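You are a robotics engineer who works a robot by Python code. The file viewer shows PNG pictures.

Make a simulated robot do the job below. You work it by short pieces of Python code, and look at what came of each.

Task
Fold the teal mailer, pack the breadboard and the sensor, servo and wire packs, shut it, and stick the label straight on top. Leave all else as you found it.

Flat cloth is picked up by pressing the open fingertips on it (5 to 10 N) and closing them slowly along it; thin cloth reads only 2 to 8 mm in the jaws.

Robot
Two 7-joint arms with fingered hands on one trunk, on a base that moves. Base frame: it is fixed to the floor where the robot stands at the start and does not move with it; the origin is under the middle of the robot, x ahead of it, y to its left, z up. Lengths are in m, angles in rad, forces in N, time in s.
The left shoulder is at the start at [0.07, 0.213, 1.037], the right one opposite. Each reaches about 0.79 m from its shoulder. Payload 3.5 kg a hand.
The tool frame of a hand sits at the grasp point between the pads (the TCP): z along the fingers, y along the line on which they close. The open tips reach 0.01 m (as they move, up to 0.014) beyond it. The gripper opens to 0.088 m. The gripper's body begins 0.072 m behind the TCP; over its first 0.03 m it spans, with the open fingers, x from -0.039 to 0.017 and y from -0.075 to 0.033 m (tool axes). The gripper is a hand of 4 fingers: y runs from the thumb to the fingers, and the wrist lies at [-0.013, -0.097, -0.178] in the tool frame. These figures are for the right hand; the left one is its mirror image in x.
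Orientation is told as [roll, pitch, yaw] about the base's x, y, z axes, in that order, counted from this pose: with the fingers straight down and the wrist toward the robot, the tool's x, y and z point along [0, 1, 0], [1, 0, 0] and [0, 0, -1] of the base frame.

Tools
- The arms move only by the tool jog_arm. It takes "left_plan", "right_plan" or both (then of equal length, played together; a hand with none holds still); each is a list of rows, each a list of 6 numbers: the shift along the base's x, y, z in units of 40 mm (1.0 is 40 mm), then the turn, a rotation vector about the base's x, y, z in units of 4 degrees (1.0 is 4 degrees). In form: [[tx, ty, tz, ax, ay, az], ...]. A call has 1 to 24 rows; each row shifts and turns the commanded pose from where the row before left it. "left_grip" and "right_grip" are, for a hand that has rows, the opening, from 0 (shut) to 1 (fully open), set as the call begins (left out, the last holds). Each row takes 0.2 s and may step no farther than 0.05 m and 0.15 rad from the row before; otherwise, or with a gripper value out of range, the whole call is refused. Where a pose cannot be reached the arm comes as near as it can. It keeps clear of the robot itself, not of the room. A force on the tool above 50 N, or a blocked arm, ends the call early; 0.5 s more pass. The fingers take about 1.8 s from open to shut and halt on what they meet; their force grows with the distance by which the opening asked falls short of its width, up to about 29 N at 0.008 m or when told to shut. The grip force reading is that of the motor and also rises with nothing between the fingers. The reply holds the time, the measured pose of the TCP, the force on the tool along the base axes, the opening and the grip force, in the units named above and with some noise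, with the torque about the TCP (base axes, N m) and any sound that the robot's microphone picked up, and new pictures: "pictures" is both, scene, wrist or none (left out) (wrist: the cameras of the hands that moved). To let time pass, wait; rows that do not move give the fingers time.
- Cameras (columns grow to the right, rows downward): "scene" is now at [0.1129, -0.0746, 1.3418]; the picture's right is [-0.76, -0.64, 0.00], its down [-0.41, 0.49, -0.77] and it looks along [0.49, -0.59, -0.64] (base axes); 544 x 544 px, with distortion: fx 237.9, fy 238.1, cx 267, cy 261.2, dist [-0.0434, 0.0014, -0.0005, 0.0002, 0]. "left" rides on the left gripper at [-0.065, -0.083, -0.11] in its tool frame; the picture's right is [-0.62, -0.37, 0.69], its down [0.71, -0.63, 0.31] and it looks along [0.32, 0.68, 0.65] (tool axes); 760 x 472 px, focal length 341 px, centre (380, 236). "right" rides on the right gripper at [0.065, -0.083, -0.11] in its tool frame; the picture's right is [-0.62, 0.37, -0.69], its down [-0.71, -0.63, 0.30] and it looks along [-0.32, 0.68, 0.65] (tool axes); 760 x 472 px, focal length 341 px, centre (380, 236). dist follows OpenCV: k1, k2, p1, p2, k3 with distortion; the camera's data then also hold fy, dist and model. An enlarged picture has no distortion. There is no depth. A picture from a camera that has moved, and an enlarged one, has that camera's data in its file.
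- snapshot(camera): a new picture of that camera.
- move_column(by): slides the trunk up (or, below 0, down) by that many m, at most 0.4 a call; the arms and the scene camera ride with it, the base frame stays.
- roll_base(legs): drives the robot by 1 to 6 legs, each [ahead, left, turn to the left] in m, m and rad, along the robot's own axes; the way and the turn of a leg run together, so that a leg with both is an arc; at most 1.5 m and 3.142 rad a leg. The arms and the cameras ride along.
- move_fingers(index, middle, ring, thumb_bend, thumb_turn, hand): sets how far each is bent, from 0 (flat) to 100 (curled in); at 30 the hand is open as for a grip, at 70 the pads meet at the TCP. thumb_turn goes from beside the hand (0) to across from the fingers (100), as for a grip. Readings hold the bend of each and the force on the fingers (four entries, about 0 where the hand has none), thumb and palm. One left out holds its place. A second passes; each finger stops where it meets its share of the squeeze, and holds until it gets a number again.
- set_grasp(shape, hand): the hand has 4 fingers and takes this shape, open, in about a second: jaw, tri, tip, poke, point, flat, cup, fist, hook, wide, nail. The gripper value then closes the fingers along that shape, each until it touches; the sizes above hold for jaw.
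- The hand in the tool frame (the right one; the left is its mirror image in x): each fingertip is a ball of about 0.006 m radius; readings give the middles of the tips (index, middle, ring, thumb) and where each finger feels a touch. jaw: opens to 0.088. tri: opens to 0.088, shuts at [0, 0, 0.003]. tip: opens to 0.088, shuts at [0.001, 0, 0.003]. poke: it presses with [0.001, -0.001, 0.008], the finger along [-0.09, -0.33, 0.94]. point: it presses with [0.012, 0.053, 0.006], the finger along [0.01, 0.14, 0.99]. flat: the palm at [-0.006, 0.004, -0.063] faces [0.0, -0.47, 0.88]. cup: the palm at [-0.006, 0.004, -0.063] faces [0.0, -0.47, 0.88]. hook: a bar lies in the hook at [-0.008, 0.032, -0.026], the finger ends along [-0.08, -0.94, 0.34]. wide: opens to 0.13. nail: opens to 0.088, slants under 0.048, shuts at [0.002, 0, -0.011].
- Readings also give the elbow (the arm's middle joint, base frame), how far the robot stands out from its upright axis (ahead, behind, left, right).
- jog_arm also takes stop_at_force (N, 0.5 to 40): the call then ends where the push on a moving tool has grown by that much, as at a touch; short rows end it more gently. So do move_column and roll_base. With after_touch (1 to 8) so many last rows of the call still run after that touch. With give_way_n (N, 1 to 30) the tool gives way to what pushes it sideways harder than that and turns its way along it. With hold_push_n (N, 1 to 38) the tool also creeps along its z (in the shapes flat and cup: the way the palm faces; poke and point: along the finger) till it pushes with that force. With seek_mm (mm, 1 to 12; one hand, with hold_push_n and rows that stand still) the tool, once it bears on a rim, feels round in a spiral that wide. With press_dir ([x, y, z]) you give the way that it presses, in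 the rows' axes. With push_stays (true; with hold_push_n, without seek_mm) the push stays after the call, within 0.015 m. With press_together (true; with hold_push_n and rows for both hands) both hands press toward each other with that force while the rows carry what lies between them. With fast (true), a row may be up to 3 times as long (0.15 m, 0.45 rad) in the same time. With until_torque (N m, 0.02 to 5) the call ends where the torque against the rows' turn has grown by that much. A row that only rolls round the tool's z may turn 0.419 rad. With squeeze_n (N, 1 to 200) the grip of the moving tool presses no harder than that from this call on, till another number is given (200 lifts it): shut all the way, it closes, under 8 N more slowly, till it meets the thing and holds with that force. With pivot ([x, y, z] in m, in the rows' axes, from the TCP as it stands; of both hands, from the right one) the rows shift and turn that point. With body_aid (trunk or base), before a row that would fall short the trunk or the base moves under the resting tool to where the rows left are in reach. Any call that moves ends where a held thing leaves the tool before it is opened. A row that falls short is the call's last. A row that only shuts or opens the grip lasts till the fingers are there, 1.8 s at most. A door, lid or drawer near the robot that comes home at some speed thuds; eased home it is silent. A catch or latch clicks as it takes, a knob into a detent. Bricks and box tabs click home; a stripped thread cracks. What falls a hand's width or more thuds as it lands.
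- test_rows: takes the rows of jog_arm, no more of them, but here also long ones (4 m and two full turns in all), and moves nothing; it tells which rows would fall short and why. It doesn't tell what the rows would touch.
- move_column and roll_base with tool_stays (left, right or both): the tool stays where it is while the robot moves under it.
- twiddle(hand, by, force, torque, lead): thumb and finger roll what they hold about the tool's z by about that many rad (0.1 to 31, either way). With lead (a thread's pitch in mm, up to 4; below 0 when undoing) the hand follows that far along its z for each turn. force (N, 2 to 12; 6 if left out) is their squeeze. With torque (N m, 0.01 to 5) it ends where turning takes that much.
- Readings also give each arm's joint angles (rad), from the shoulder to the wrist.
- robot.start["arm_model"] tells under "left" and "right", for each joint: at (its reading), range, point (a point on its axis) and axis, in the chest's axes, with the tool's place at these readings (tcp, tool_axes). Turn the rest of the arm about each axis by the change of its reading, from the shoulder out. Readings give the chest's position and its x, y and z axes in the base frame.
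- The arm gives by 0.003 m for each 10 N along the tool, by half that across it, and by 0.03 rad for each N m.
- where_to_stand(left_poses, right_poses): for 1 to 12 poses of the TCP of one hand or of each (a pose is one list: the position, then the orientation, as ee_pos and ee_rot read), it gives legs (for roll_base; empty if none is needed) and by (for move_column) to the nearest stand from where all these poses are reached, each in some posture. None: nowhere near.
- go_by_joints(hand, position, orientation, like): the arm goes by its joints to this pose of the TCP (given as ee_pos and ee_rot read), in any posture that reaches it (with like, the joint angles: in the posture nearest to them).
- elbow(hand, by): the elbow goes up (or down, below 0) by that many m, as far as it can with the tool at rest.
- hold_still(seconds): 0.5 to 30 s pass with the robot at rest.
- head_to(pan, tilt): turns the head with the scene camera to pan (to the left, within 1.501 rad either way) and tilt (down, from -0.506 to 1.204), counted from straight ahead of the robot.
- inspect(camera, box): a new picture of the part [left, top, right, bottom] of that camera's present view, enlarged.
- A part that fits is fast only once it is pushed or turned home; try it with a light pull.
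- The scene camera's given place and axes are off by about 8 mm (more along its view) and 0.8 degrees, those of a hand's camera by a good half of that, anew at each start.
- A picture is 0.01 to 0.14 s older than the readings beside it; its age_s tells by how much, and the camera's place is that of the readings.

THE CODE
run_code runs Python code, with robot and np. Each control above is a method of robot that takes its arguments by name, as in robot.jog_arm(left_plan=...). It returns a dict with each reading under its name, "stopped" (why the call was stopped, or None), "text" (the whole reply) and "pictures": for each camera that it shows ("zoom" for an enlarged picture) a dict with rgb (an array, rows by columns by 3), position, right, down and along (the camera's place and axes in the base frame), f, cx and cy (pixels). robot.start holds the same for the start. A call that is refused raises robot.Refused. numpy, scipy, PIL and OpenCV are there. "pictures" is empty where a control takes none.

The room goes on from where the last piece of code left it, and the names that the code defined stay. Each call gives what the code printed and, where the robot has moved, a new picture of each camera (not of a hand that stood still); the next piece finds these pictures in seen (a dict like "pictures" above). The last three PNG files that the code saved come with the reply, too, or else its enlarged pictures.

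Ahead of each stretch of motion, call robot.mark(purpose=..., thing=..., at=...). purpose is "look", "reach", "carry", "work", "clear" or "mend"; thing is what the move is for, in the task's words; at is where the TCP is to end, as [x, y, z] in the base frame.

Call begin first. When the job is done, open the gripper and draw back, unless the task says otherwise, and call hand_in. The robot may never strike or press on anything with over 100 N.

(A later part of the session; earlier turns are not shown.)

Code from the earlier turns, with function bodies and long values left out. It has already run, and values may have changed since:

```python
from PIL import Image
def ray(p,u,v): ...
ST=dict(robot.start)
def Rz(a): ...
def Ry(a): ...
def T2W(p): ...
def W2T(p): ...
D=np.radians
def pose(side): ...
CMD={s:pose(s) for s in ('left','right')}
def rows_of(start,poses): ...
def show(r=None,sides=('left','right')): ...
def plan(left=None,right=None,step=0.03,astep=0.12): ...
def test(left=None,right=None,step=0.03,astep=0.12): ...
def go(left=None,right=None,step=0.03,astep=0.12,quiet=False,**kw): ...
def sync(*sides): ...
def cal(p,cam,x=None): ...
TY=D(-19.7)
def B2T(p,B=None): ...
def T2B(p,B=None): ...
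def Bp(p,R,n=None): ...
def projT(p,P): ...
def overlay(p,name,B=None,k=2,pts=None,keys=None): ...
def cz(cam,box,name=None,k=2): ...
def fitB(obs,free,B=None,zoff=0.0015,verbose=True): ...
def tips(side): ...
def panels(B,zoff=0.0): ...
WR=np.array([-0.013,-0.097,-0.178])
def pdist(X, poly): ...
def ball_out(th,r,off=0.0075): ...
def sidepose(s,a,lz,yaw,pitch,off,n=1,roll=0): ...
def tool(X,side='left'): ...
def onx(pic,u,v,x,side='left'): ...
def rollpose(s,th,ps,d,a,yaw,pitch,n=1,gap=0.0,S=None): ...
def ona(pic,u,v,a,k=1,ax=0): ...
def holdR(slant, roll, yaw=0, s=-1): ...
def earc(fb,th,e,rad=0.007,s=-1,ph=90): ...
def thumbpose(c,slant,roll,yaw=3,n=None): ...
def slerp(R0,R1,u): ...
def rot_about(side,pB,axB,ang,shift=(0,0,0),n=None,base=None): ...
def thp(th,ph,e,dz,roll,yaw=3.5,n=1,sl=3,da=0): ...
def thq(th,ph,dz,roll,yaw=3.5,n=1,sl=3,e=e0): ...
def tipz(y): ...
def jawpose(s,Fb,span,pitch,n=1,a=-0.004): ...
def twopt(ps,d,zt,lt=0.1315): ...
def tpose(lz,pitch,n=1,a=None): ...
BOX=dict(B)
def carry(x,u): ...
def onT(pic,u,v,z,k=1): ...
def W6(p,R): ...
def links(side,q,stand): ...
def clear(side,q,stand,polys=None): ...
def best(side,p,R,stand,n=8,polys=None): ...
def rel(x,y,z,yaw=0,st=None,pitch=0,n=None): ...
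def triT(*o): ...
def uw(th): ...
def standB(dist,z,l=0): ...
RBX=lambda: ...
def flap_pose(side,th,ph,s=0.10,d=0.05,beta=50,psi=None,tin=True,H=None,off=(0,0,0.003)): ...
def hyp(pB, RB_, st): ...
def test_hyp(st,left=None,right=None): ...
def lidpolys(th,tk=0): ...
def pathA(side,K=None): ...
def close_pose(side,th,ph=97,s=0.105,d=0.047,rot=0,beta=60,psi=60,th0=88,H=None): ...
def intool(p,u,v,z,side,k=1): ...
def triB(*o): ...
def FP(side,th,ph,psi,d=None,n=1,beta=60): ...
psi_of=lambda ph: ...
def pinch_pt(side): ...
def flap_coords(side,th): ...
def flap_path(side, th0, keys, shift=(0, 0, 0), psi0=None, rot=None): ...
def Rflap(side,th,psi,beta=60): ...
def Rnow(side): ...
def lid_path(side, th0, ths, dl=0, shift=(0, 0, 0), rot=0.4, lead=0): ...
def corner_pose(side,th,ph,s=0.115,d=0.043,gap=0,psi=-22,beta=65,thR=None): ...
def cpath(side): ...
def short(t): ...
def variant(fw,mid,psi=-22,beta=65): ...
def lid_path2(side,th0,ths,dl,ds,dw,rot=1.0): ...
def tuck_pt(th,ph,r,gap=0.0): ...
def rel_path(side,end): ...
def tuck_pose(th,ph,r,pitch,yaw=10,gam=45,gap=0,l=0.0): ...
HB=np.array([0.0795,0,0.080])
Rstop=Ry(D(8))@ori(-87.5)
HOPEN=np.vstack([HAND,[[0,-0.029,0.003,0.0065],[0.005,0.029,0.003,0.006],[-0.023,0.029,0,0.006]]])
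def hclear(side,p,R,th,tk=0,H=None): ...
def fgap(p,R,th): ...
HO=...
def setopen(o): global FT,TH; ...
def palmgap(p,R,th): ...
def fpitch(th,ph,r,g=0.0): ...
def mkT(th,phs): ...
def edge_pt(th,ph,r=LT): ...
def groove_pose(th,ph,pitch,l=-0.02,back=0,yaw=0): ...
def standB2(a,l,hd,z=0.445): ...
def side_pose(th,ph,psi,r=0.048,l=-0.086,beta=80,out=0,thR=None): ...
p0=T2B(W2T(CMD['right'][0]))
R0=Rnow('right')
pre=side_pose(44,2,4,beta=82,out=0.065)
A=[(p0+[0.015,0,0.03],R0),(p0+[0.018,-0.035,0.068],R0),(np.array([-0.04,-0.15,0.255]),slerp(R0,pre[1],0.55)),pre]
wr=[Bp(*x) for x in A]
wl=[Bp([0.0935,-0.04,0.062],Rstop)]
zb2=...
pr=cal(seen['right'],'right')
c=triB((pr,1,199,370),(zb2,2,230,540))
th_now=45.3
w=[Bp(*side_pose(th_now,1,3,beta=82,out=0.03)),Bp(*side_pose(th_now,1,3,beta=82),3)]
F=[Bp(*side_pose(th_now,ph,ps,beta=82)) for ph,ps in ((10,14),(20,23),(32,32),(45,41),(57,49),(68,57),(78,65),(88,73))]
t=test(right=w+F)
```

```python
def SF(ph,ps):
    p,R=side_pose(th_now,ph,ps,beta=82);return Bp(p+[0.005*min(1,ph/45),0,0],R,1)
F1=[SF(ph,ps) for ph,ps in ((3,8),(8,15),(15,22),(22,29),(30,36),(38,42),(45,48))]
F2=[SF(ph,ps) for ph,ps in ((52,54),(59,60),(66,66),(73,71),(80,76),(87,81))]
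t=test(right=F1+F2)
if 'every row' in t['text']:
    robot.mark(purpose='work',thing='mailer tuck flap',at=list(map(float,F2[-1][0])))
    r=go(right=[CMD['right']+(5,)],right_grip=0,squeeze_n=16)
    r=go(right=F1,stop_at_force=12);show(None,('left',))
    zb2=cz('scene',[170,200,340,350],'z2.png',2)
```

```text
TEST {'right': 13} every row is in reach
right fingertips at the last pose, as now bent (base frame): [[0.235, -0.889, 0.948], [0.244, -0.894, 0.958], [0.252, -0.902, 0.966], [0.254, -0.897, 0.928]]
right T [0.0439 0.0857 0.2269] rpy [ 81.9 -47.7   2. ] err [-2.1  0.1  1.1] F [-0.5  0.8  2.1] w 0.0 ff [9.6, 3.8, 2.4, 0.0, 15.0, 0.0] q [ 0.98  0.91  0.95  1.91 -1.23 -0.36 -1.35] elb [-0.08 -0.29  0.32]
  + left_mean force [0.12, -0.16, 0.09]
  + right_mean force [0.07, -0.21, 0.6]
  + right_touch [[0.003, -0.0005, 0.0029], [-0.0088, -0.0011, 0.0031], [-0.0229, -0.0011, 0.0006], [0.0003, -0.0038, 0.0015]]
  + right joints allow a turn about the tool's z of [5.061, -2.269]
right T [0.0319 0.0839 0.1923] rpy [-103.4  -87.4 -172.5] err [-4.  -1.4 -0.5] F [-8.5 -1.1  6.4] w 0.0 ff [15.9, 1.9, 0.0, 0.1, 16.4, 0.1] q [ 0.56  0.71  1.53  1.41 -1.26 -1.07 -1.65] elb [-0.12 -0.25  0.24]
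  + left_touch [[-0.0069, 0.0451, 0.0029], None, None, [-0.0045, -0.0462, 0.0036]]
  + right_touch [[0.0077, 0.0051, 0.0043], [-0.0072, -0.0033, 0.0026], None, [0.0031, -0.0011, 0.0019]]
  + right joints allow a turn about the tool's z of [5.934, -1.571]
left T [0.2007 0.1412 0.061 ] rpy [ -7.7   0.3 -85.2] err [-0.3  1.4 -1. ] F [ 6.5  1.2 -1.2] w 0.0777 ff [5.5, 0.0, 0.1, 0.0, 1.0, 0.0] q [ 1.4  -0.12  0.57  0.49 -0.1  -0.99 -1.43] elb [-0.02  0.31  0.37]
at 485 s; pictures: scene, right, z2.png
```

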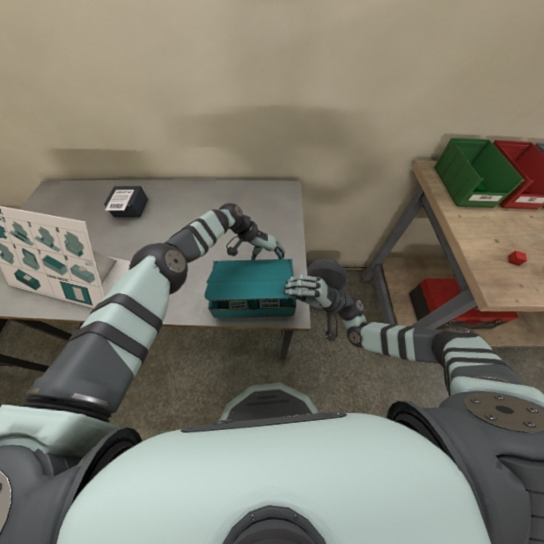

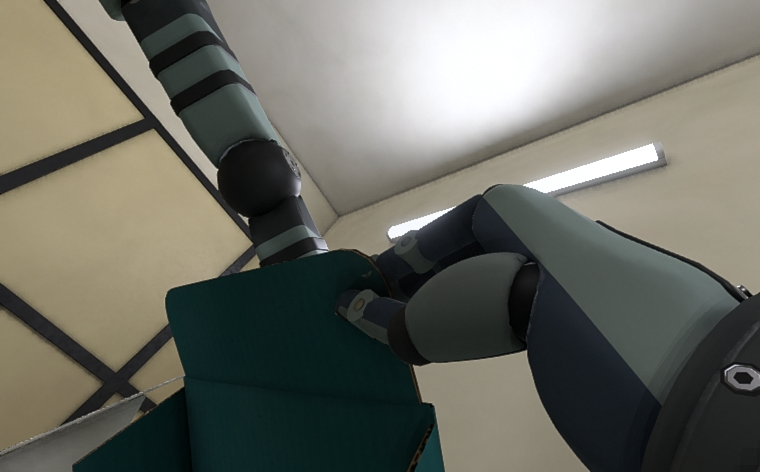

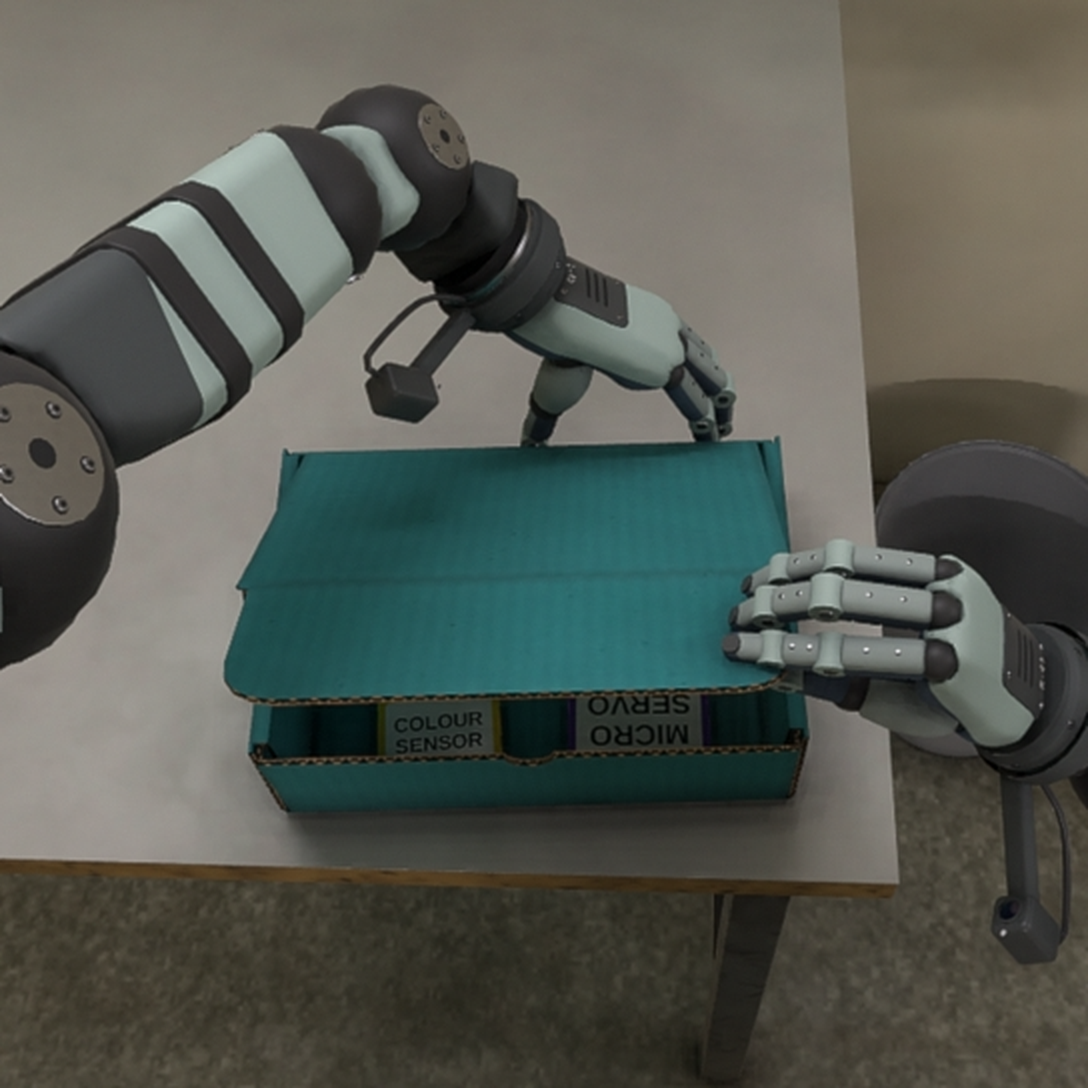

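```python
pr=cal(seen['right'],'right')
print(ST['right_moment'],Rz(-TY)@np.array(ST['right_moment']))
zr=cz('right',[130,220,480,472],'z3.png',1.5)
```

```text
[0.04, 0.12, 0.0] [-0.0028  0.1265  0.    ]
at 485 s; pictures: z3.png
```

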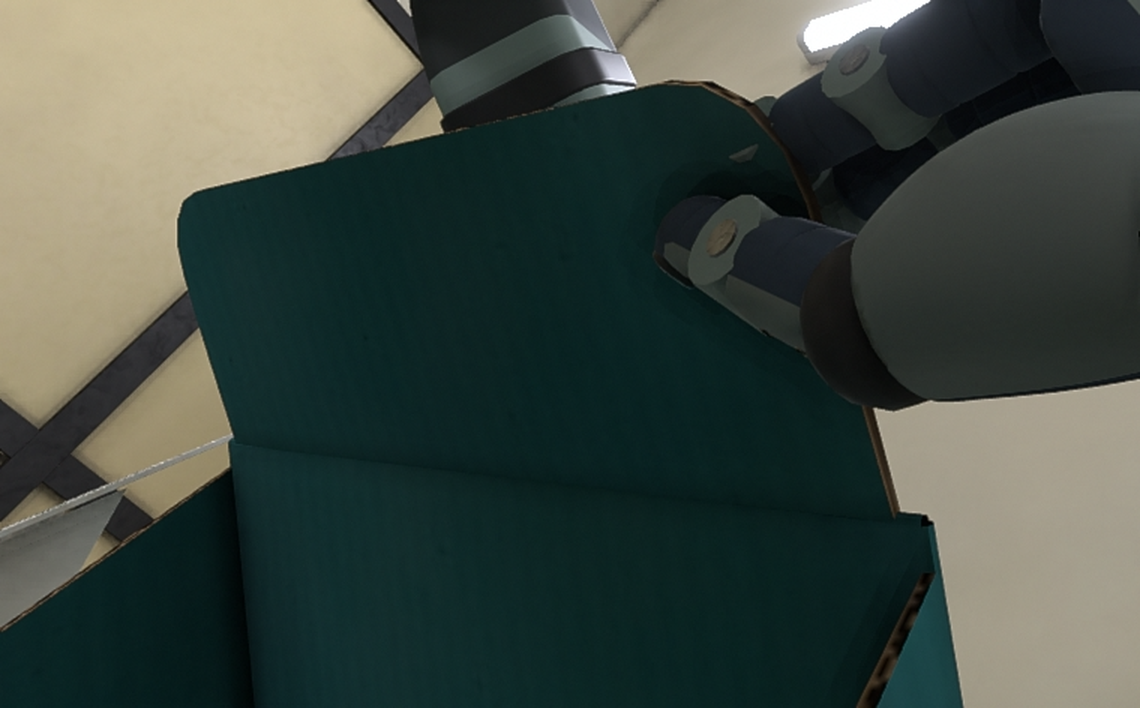

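```python
obs=[(zb2,2,'base',1,(289,811)),(zb2,2,'base',0,(790,799)),(zb2,2,'f',2,(255,761)),(zb2,2,'f',3,(802,747)),(zb2,2,'lid',2,(237,587)),(zb2,2,'lid',1,(307,452)),(zb2,2,'lid',0,(757,442)),(zb2,2,'tuck',4,(278,701)),(zb2,2,'tuck',2,(224,668)),
     (zr,1.5,'lid',3,(927,517)),(zr,1.5,'tuck',0,(897,513)),(zr,1.5,'tuck',1,(234,440)),(zr,1.5,'tuck',5,(682,82)),(zr,1.5,'tuck',4,(196,192))]
B0=dict(BOX);B0.update(tuck=15,lid=52)
B1=fitB(obs,['n','t','yaw','lid','b','tuck'],B0)
overlay(zr,'z3.png',B1,1.5,keys=('lid','tuck','flR','flL'));overlay(zb2,'z2.png',B1,2,keys=('lid','tuck','f','oL','oR'))
```

```text
fit {'n': 0.1119, 't': 0.179, 'yaw': 3.3946, 'lid': 53.2247, 'b': 89.5774, 'tuck': 11.0488} res [-1.6  0.4  0.2 -1.2  1.5  0.9 -1.6 -0.1  0.5 -0.8  0.1  1.7 -1.5  0.3 -5.4 -1.6  0.4 -1.2  1.7  1.9  1.   3.4  2.7 -0.7 -3.2 -3.6 -0.2 -3.1]
at 485 s; pictures: z3.png, z2.png
```

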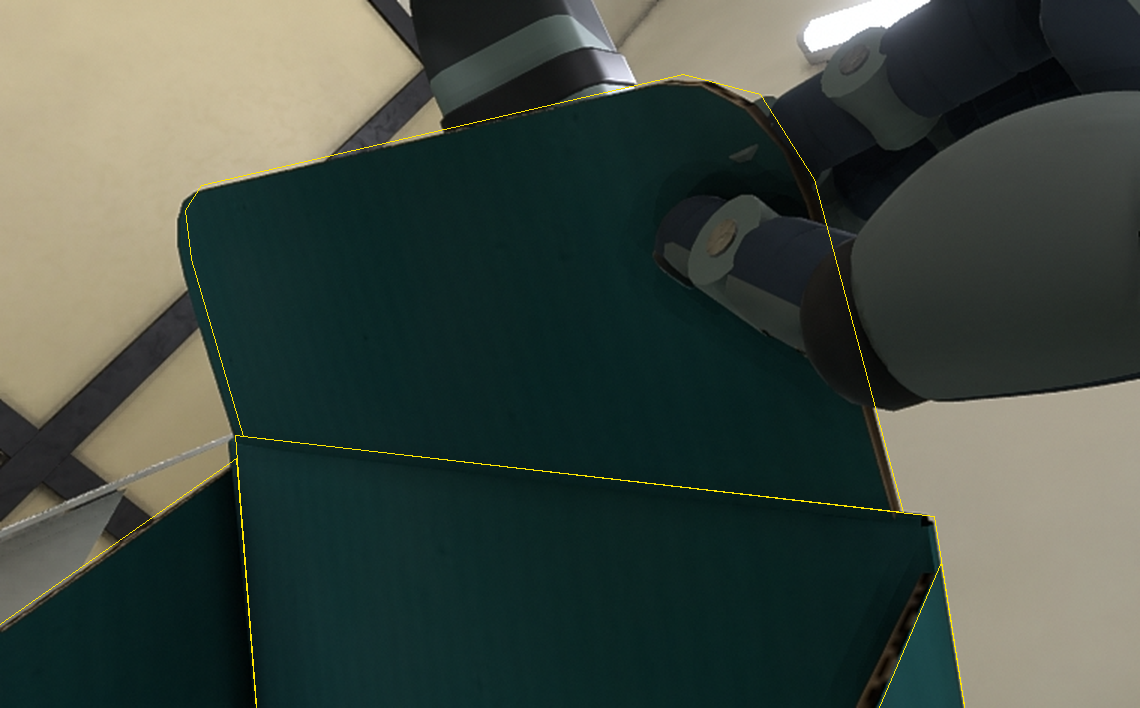

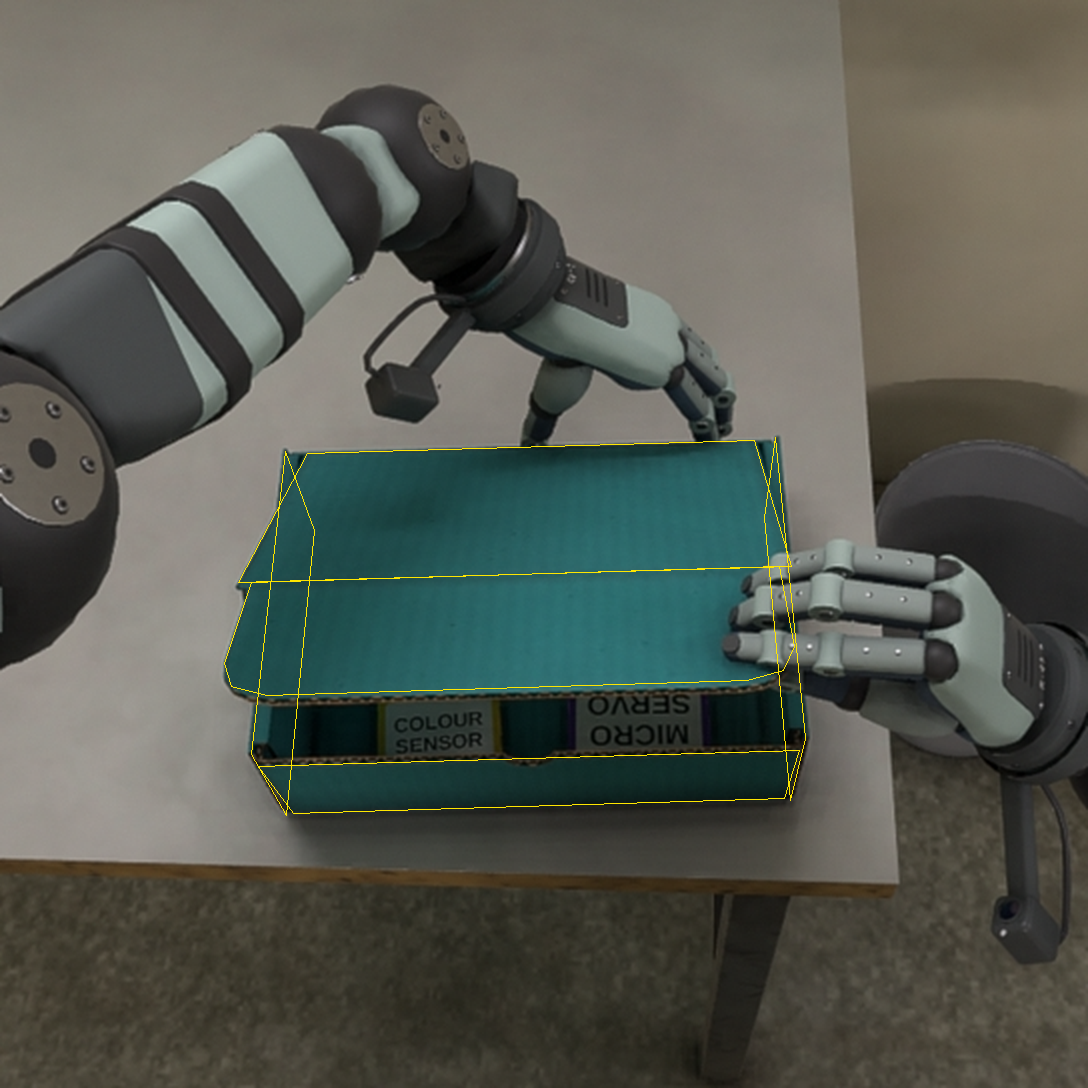

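```python
BOX.update(B1);HB=np.array([0.080,0,0.080]);th_now=180-(BOX['b']+BOX['lid'])
pp=(tips('right')[0]+tips('right')[3])/2;x=pp-edge_pt(th_now,0,0);print(th_now,pp,np.hypot(x@uw(th_now)[0],x@uw(th_now)[1]),np.degrees(np.arctan2(x@uw(th_now)[1],x@uw(th_now)[0])))
r_p=0.05
def tk_path(keys,bias):
    Rb=Rz(TY+D(BOX['yaw']));off=(np.array(ST['right_fingertips'][0])+np.array(ST['right_fingertips'][3]))/2
    pp=T2B(W2T(pose('right')[0]+pose('right')[1]@off));c0=T2B(W2T(CMD['right'][0]+CMD['right'][1]@off));out=[];e0=c0-pp
    for i,(th,ph,roll) in enumerate(keys):
        f=(i+1)/len(keys);q=edge_pt(th,ph,r_p);q[1]=pp[1];dirn=(HB-q)*[1,0,1];dirn/=np.linalg.norm(dirn)
        R=Ry(-D(roll))@Rnow('right');out.append(Bp(q+e0*(1-f)+dirn*bias*f-R@off,R,1))
    return out
w=tk_path([(38,22,0),(39,30,0),(40,37,0),(41,44,2),(42,50,4),(43,55,6)],0.003)
print(np.round(T2B(W2T(CMD['right'][0])),4),[np.round(T2B(W2T(x[0])),4).tolist() for x in w])
```

```text
37.19785363678807 [-0.0911 -0.0868  0.1935] 0.05107539102435872 14.816752768932087
[-0.0815 -0.0891  0.1928] [[-0.0812, -0.0893, 0.1885], [-0.0811, -0.0895, 0.1843], [-0.0802, -0.0897, 0.1809], [-0.0786, -0.0899, 0.1776], [-0.0766, -0.0901, 0.1752], [-0.0744, -0.0903, 0.1736]]
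at 485 s; pictures: none, as the robot has not moved
```

```python
t=test(right=w)
if 'every row' in t['text']:
    r=go(right=[CMD['right']+(2,)]+w,right_grip=0,squeeze_n=24,stop_at_force=7);show(None,('left',));print(Rz(-TY)@np.array(ST['right_moment']))
    zb2=cz('scene',[170,200,340,350],'z2.png',2)
```

```text
TEST {'right': 6} every row is in reach
right fingertips at the last pose, as now bent (base frame): [[0.237, -0.889, 0.959], [0.25, -0.898, 0.955], [0.261, -0.907, 0.956], [0.238, -0.893, 0.948]]
STOPPED: stopped in row 6 (right hand): the force on the tool changed by as much as was asked; the commanded pose now lies on the row's line, as far along as the tool got
right T [0.0306 0.0838 0.1855] rpy [-101.5  -87.3 -174.3] err [-12.4  -0.7  11.9] F [-3.7 -0.4  3.7] w 0.0 ff [19.1, 3.4, 0.0, 0.0, 20.6, 0.1] q [ 0.51  0.7   1.6   1.38 -1.22 -1.12 -1.66] elb [-0.12 -0.24  0.23]
  + left_touch [[-0.0112, 0.0458, 0.0041], None, None, None]
  + right_touch [[0.0083, 0.0039, 0.0057], [-0.0079, -0.0032, 0.0024], None, [0.0052, -0.0003, 0.0009]]
  + right joints allow a turn about the tool's z of [5.934, -1.571]
  + stopped in row 6 (right hand) the force on the tool changed by as much as was asked; the commanded pose now lies on the row's line, as far along as the tool got
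left T [0.2077 0.1429 0.0633] rpy [ -7.3   0.6 -84.1] err [6.8 3.1 1.3] F [ 3.7  0.4 -1.8] w 0.0772 ff [4.8, 0.1, 0.1, 0.0, 0.1, 0.0] q [ 1.4  -0.13  0.57  0.47 -0.09 -0.99 -1.42] elb [-0.02  0.31  0.37]
[-0.0088  0.1137  0.    ]
at 487 s; pictures: scene, right, left, z2.png
```

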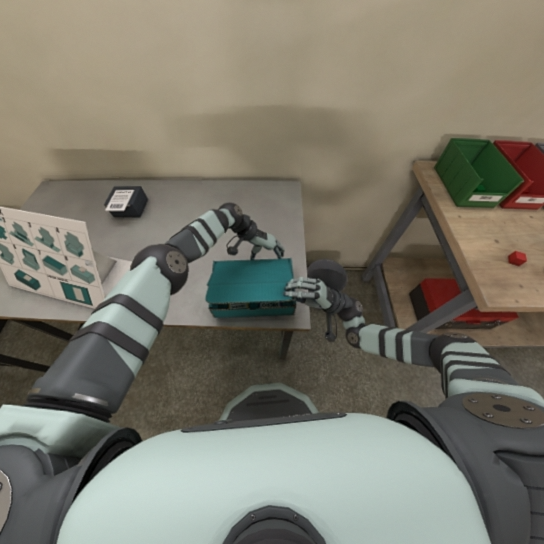

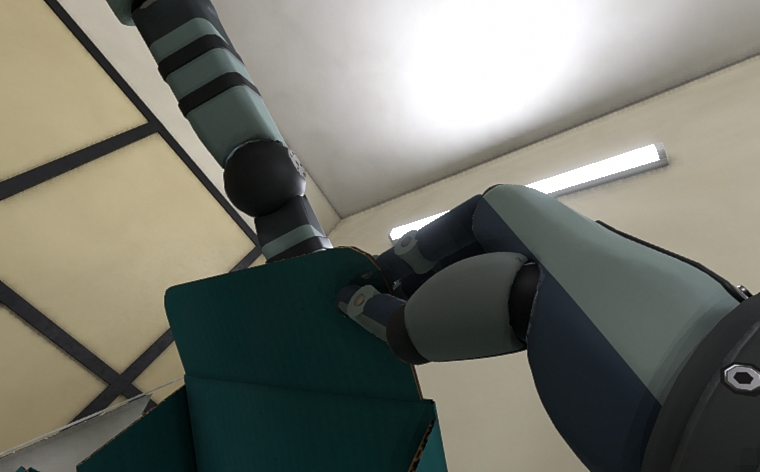

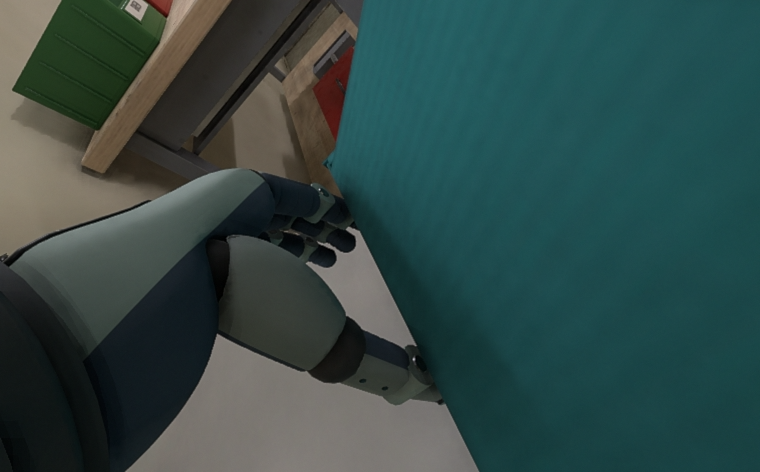

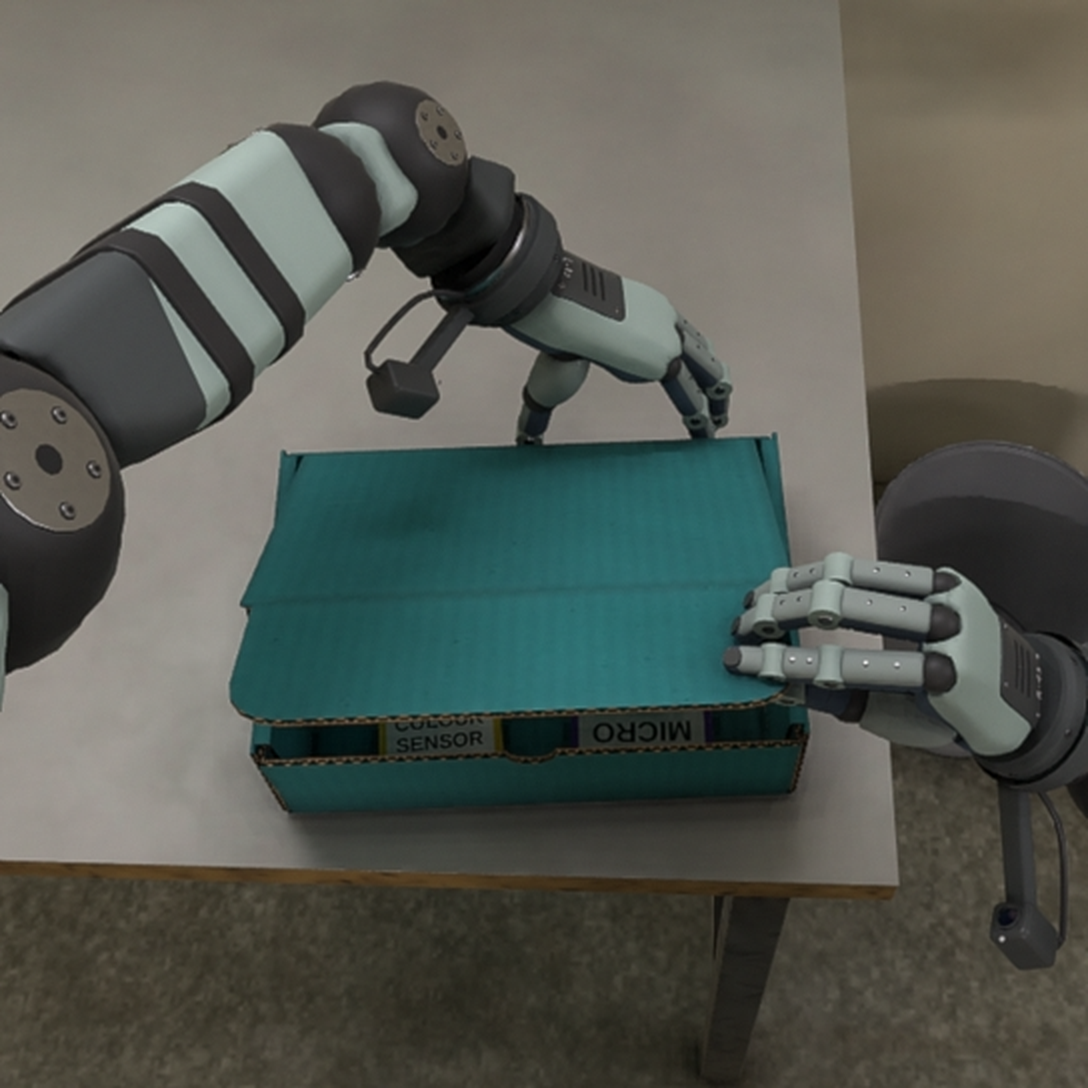

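```python
sync('left');print(ST['right_fingertips'])
pr=cal(seen['right'],'right')
obs=[(zb2,2,'base',1,(291,812)),(zb2,2,'base',0,(791,793)),(zb2,2,'f',2,(257,761)),(zb2,2,'f',3,(803,742)),(zb2,2,'lid',2,(241,604)),(zb2,2,'lid',1,(305,455)),(zb2,2,'lid',0,(755,438)),(zb2,2,'tuck',4,(272,722)),
     (pr,1,'lid',3,(432,400)),(pr,1,'tuck',0,(421,399)),(pr,1,'tuck',1,(187,377)),(pr,1,'tuck',5,(335,247)),(pr,1,'tuck',4,(171,286))]
B1=fitB(obs,['n','t','yaw','lid','b','tuck'])
BOX.update(B1);th_now=180-(BOX['b']+BOX['lid']);HB=np.array([0.0795+0.0778*np.cos(D(BOX['b'])),0,0.080]);print(th_now,HB)
print(np.round(tips('right'),4),np.round(tips('left'),4))
yb=Rnow('right')[:,1];print('y elevation',np.degrees(np.arctan2(yb[2],-yb[0])))
```

```text
[[0.0063, 0.007, 0.0045], [-0.0097, 0.0004, 0.0022], [-0.0235, -0.0029, -0.002], [0.0059, -0.0033, 0.0012]]
fit {'n': 0.114, 't': 0.1786, 'yaw': 3.5908, 'lid': 57.354, 'b': 88.56, 'tuck': 10.8058} res [-1.4 -0.9  0.2  0.2  1.8  0.1 -1.5  0.7  1.2 -2.2  1.7 -1.5 -0.6  0.   1.4 -1.2 -1.5  0.3 -1.3  0.7  0.2 -3.9  2.5 -0.3 -3.5 -0.3]
34.08604290099126 [0.0815 0.     0.08  ]
[[-0.095  -0.0839  0.1922]
 [-0.0793 -0.0887  0.1864]
 [-0.0662 -0.0951  0.1837]
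 [-0.0947 -0.0872  0.1819]] [[ 0.0855 -0.088   0.0615]
 [ 0.1018 -0.0852  0.0583]
 [ 0.1152 -0.0859  0.0601]
 [ 0.0882  0.0043  0.0617]]
y elevation 87.26340136050347
at 487 s; pictures: none, as the robot has not moved
```

```python
show()
print(tips('right')); print(tips('left'))
ps=cz('scene',[150,170,370,390],'s.png',k=1)
pr=cal(robot.snapshot(camera='right')['pictures']['right'],'right'); Image.fromarray(pr['rgb']).save('r.png')
pl=cal(robot.snapshot(camera='left')['pictures']['left'],'left'); Image.fromarray(pl['rgb']).save('l.png')
```

```text
left T [0.2077 0.1429 0.0633] rpy [ -7.3   0.6 -84.1] err [0. 0. 0.] F [ 3.7  0.4 -1.8] w 0.0772 ff [4.8, 0.1, 0.1, 0.0, 0.1, 0.0] q [ 1.4  -0.13  0.57  0.47 -0.09 -0.99 -1.42] elb [-0.02  0.31  0.37]
right T [0.0306 0.0838 0.1855] rpy [-101.5  -87.3 -174.3] err [0. 0. 0.] F [-3.7 -0.4  3.7] w 0.0 ff [19.1, 3.4, 0.0, 0.0, 20.6, 0.1] q [ 0.51  0.7   1.6   1.38 -1.22 -1.12 -1.66] elb [-0.12 -0.24  0.23]
[[-0.095  -0.0839  0.1922]
 [-0.0793 -0.0887  0.1864]
 [-0.0662 -0.0951  0.1837]
 [-0.0947 -0.0872  0.1819]]
[[ 0.0855 -0.088   0.0615]
 [ 0.1018 -0.0852  0.0583]
 [ 0.1152 -0.0859  0.0601]
 [ 0.0882  0.0043  0.0617]]
at 487 s; pictures: s.png, r.png, l.png
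```

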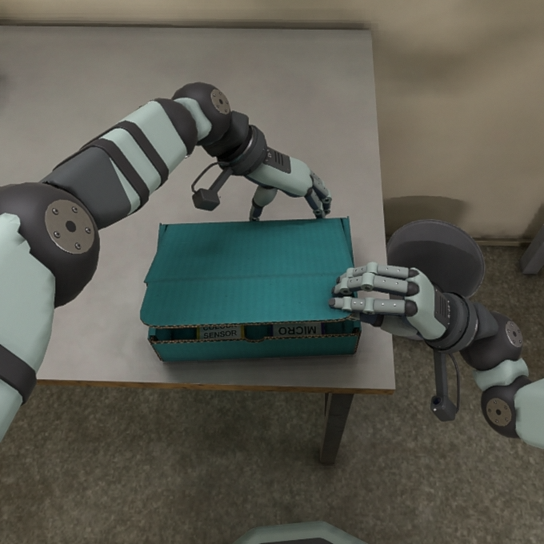

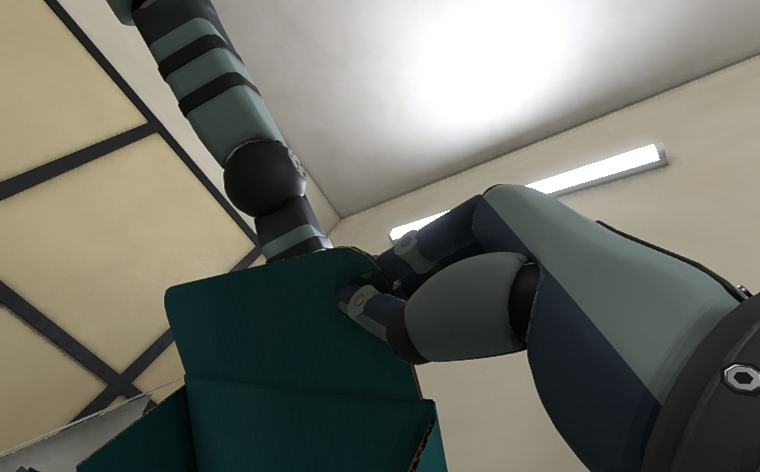

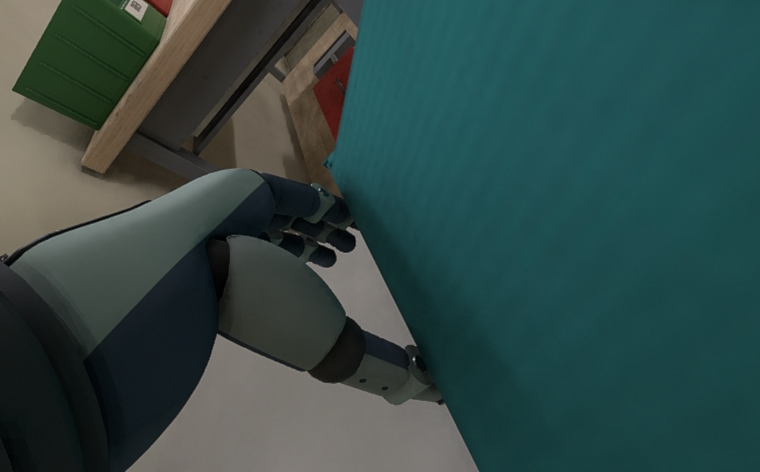

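```python
print(np.round(Rnow('right'),3)); print(ST['right_fingertips'])
def wr_pose(th,ph,lam,r=0.04,l=-0.087,o=0.033,beta=90,dn=0):
    u,w=uw(th);psi=ph+lam
    e2=np.cos(D(psi))*u+np.sin(D(psi))*w;n2=np.sin(D(psi))*u-np.cos(D(psi))*w
    e=np.cos(D(ph))*u+np.sin(D(ph))*w;n=np.sin(D(ph))*u-np.cos(D(ph))*w
    z=np.sin(D(beta))*np.array([0,1.,0])-np.cos(D(beta))*e
    y=n2-z*(n2@z);y/=np.linalg.norm(y);R=np.stack([np.cross(y,z),y,z],1)
    return edge_pt(th,ph,r)+dn*n+[0,l,0]-R@np.array([0.0025,0,0.002]),R
keysA=[(38,6,45),(40,5,60),(40,10,70),(40,18,75),(40,28,76)]
for k in keysA:
    p,R=wr_pose(*k); print(k,np.round(p,3),np.round(R[:,1],2),np.round(R[:,2],2))
test(right=[Bp(*wr_pose(*k)) for k in keysA])
```

```text
[[-0.986 -0.048  0.162]
 [ 0.162 -0.002  0.987]
 [-0.047  0.999  0.01 ]]
[[0.0063, 0.007, 0.0045], [-0.0097, 0.0004, 0.0022], [-0.0235, -0.0029, -0.002], [0.0059, -0.0033, 0.0012]]
(38, 6, 45) [-0.073 -0.089  0.197] [-0.22  0.    0.97] [ 0.  1. -0.]
(40, 5, 60) [-0.068 -0.089  0.204] [-0.42  0.    0.91] [ 0.  1. -0.]
(40, 10, 70) [-0.07  -0.089  0.202] [-0.64  0.    0.77] [ 0.  1. -0.]
(40, 18, 75) [-0.073 -0.089  0.197] [-0.8  0.   0.6] [ 0.  1. -0.]
(40, 28, 76) [-0.076 -0.089  0.191] [-0.9   0.    0.44] [ 0.  1. -0.]
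TEST {'right': 12} every row is in reach
right fingertips at the last pose, as now bent (base frame): [[0.239, -0.889, 0.968], [0.251, -0.896, 0.979], [0.257, -0.902, 0.99], [0.247, -0.895, 0.964]]
at 487 s; pictures: scene
```

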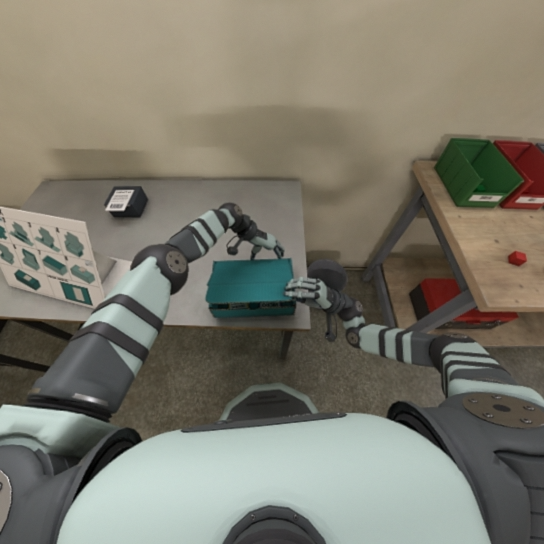

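```python
pe,_=wr_pose(*keysA[-1])
robot.mark(purpose='work',thing='tuck of the teal mailer',at=[float(x) for x in T2W(B2T(pe))])
W=[Bp(*wr_pose(*k),n) for k,n in zip(keysA,[2,2,2,2,2])]
W.append(Bp(*wr_pose(*keysA[-1]),2))
r=go(right=W,right_grip=0.033/0.088,astep=0.14)
print(tips('right')); print(ST['right_fingertips'])
ps=cz('scene',[170,200,340,350],'s.png',k=1)
pr=cal(robot.snapshot(camera='right')['pictures']['right'],'right'); Image.fromarray(pr['rgb']).save('r.png')
```

```text
right T [0.0461 0.0848 0.1907] rpy [ -90.4  -26.8 -176.7] err [ 2.  -0.2  0.2] F [-0.4 -0.8  0.7] w 0.0256 ff [8.1, 0.0, 0.1, 0.0, 7.7, 0.0] q [ 0.78  0.56  1.65  1.08 -1.22 -1.78 -2.14] elb [-0.06 -0.21  0.26]
  + left_mean force [0.49, 0.06, 0.19]
  + left_touch [[-0.01, 0.0432, 0.0046], None, None, None]
  + right_mean force [-0.98, 0.02, -0.19]
  + right_touch [[0.0086, 0.027, -0.0129], None, None, [0.0031, -0.0099, 0.0]]
  + right joints allow a turn about the tool's z of [6.283, -0.349]
[[-0.0937 -0.0867  0.1963]
 [-0.0855 -0.0879  0.2065]
 [-0.084  -0.0895  0.2219]
 [-0.0677 -0.0898  0.1795]]
[[0.004, 0.0204, 0.0025], [-0.0088, 0.0177, 0.0014], [-0.0232, 0.0233, -0.0001], [0.0073, -0.0104, -0.0005]]
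at 490 s; pictures: scene, right, s.png, r.png
```

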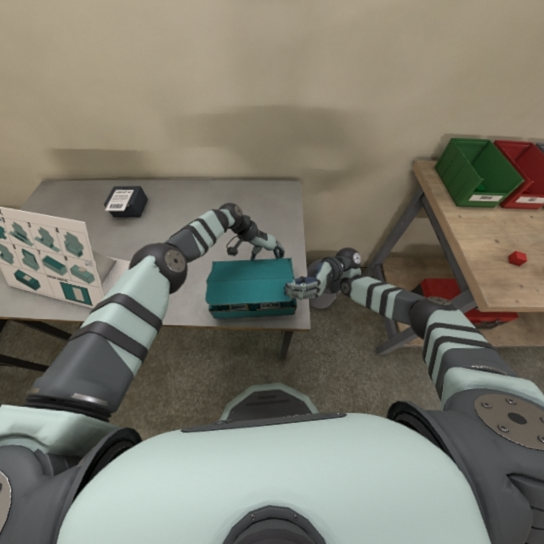

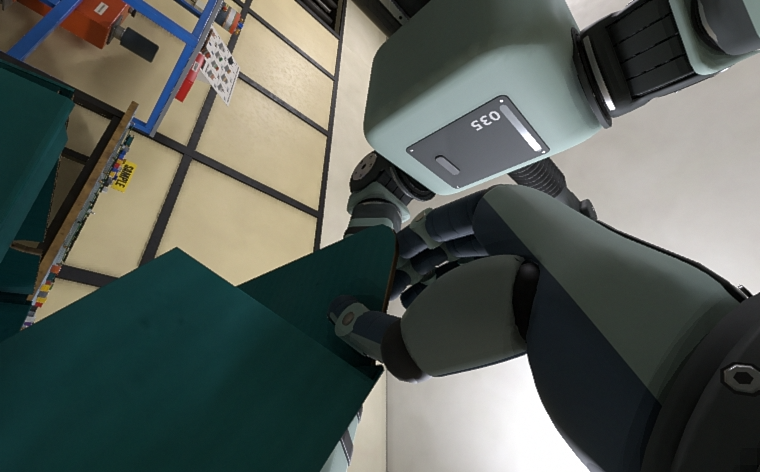

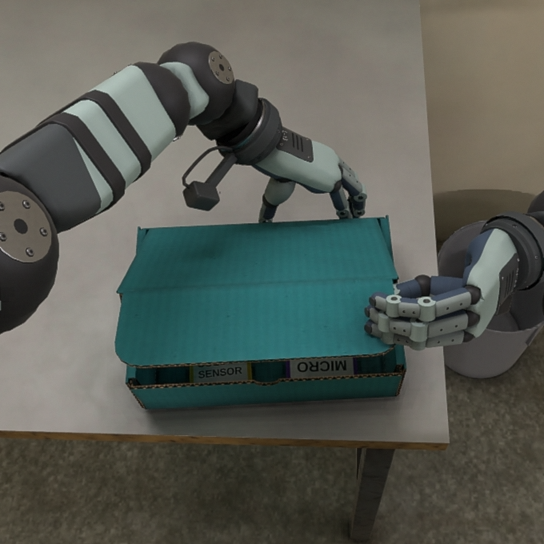

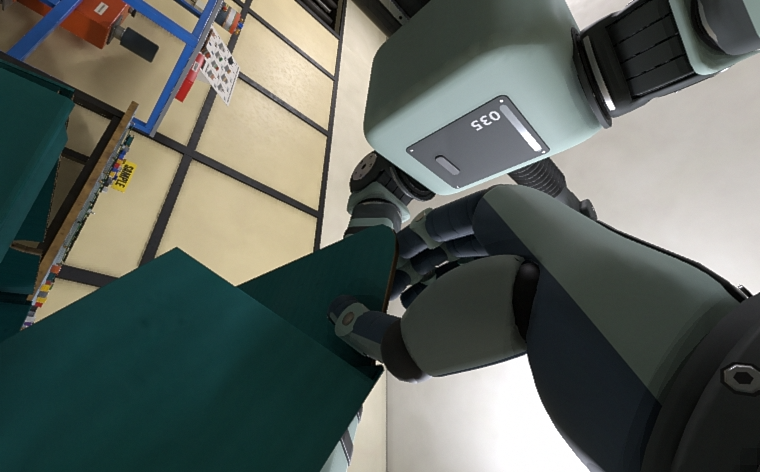

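```python
P=panels(BOX); print({k:np.round([T2B(x) for x in v],3).tolist() for k,v in P.items() if k in('lid','tuck','flR','front','f')}); print(list(P))
th_now=39
B=dict(BOX); B['lid']=180-B['b']-39; B['tuck']=30
overlay(ps,'o.png',B,k=2)
overlay(pr,'o2.png',B,k=1.5)
```

```text
{'f': [[-0.08, -0.121, 0.002], [-0.08, 0.121, 0.002], [-0.086, 0.121, 0.079], [-0.086, -0.121, 0.079]], 'lid': [[0.081, -0.113, 0.079], [0.081, 0.113, 0.079], [-0.047, 0.113, 0.167], [-0.047, -0.113, 0.167]], 'tuck': [[-0.047, -0.108, 0.167], [-0.047, 0.108, 0.167], [-0.095, 0.108, 0.187], [-0.108, 0.102, 0.193], [-0.113, 0.088, 0.195], [-0.113, -0.088, 0.195], [-0.108, -0.102, 0.193], [-0.095, -0.108, 0.187]], 'flR': [[0.079, -0.113, 0.081], [0.064, -0.114, 0.07], [0.044, -0.115, 0.063], [0.019, -0.115, 0.059], [-0.013, -0.116, 0.061], [-0.059, -0.116, 0.092], [-0.042, -0.113, 0.163]]}
['base', 'f', 'b', 'lid', 'tuck', 'efL', 'ebL', 'flL', 'oL', 'iL', 'efR', 'ebR', 'flR', 'oR', 'iR']
at 490 s; pictures: o.png, o2.png
```

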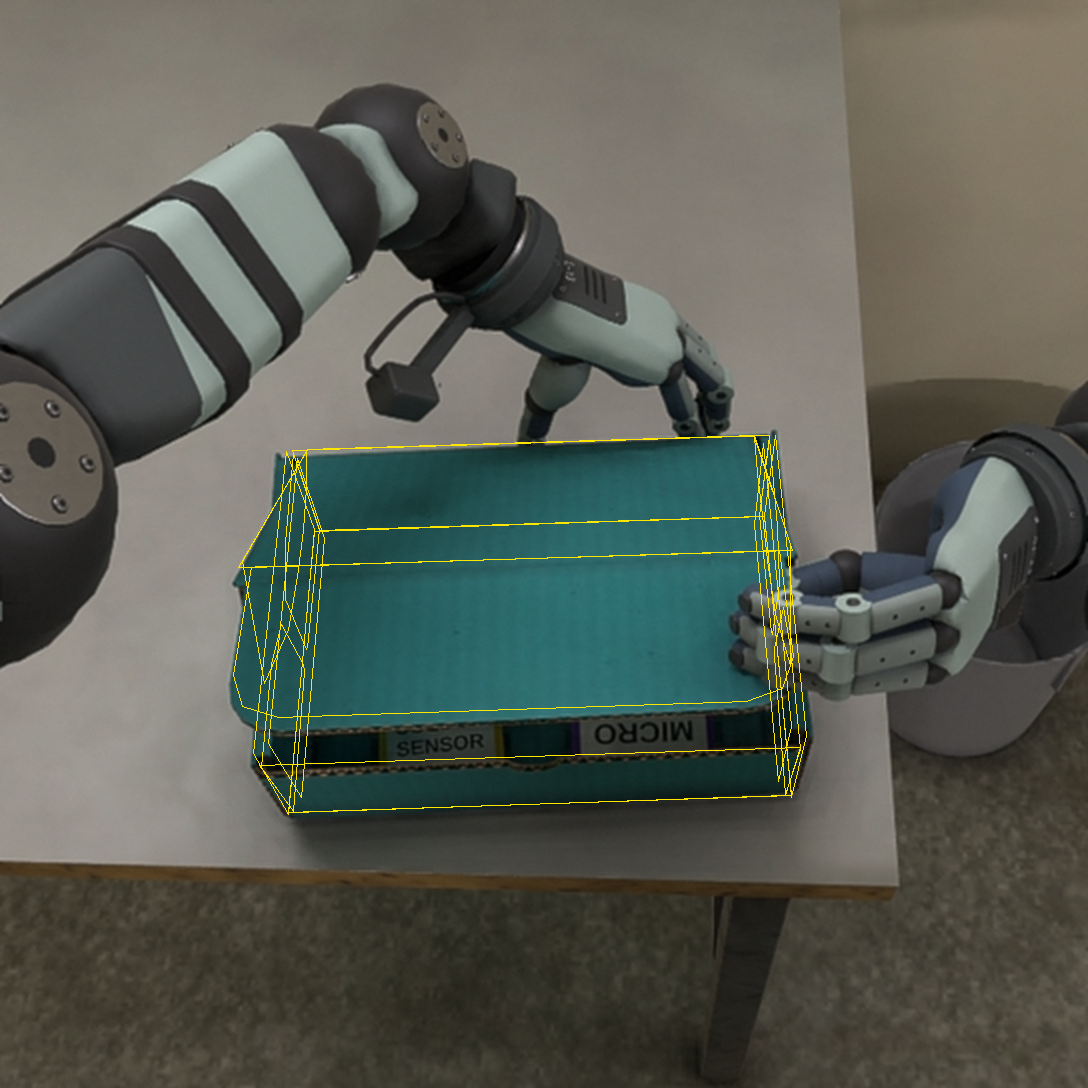

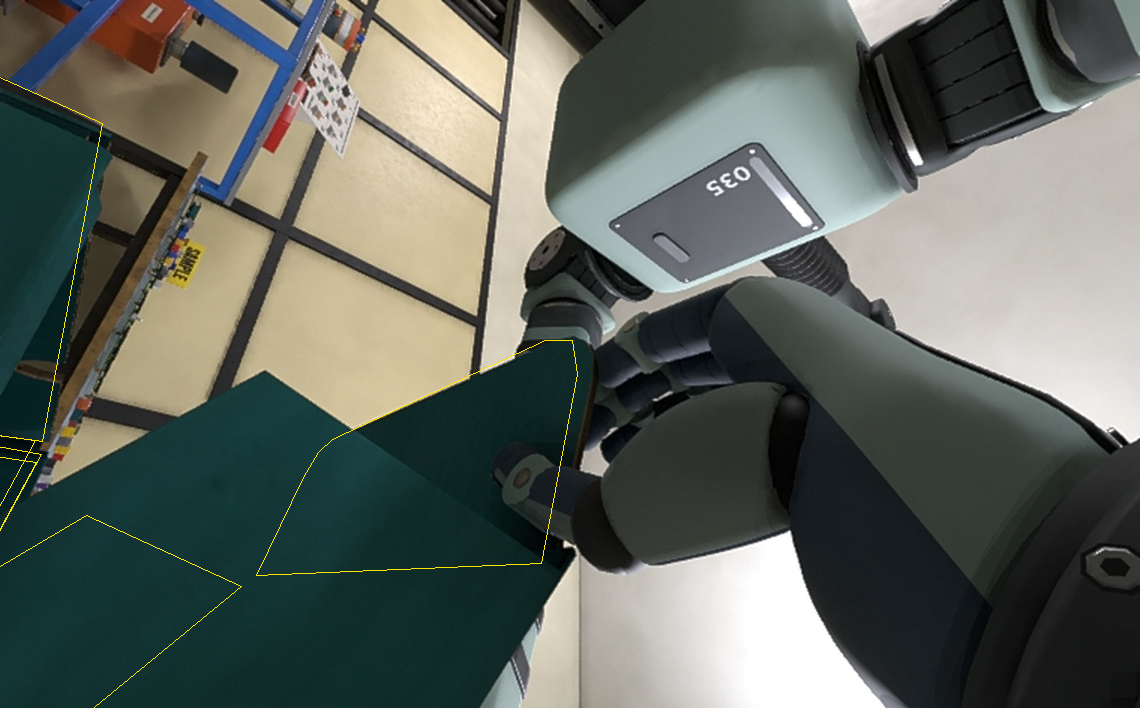

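```python
def onl(p,u,v,l,k=1):
    o,d=ray(p,u/k,v/k);o2=T2B(W2T(o));d2=T2B(W2T(o+d))-o2;return o2+d2*(l-o2[1])/d2[1]
for l in (-0.113,-0.116,-0.119):
    A=onl(pr,265,372,l,1.5);C=onl(pr,573,551,l,1.5);print(l,np.round(A,4),np.round(C,4),np.degrees(np.arctan2(-(A-C)[2],-(A-C)[0])),np.linalg.norm(A-C),np.degrees(np.arctan2(C[2]-HB[2],HB[0]-C[0])),np.linalg.norm((C-HB)[[0,2]]))
obs=[(ps,2,'lid',2,(234,582)),(ps,2,'tuck',4,(277,731)),(ps,2,'tuck',5,(760,711)),(ps,2,'f',2,(256,772)),(ps,2,'f',3,(806,752)),(ps,2,'f',0,(795,797)),(ps,2,'f',1,(290,815))]
B2=fitB(obs,['n','t','yaw','lid','tuck'],B); print(180-B2['b']-B2['lid'])
print(ST['right_joint angles'], [j['range'] for j in robot.start['arm_model']['right']['joints']] if 'joints' in robot.start['arm_model']['right'] else robot.start['arm_model']['right'].keys())
print(np.round(HOPEN,3))
```

```text
-0.113 [-0.0611 -0.113   0.1096] [-0.0424 -0.113   0.1819] 75.53387930346415 0.0746990767425454 39.43968882050848 0.1603921548841675
-0.116 [-0.06  -0.116  0.109] [-0.0419 -0.116   0.1789] 75.53387930346415 0.0721950561969294 38.71978638557298 0.15814843906998224
-0.119 [-0.0589 -0.119   0.1085] [-0.0415 -0.119   0.176 ] 75.53387930346415 0.06969103565131342 37.97928373553021 0.1559304064653526
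fit {'n': 0.1098, 't': 0.1778, 'yaw': 4.029, 'lid': 52.6146, 'tuck': 28.2732} res [ 2.7  0.5  1.5 -0.7 -4.6 -0.2  2.6  0.5 -1.3 -0.5 -3.6  0.8  2.9  1.9]
38.82539437634305
[0.78, 0.564, 1.653, 1.084, -1.223, -1.775, -2.14] dict_keys(['at', 'range', 'point', 'axis', 'slides', 'tcp', 'tool_axes'])
[[ 0.005  0.03  -0.035  0.01 ]
 [-0.023  0.03  -0.035  0.01 ]
 [-0.023  0.008  0.     0.006]
 [-0.008  0.005 -0.075  0.03 ]
 [ 0.    -0.025 -0.02   0.009]
 [ 0.    -0.035 -0.05   0.018]
 [-0.01  -0.035 -0.095  0.035]
 [-0.012 -0.065 -0.13   0.04 ]
 [-0.013 -0.097 -0.178  0.045]
 [ 0.065 -0.083 -0.11   0.025]
 [ 0.    -0.029  0.003  0.006]
 [ 0.005  0.029  0.003  0.006]
 [-0.023  0.029  0.     0.006]]
at 490 s; pictures: none, as the robot has not moved
```

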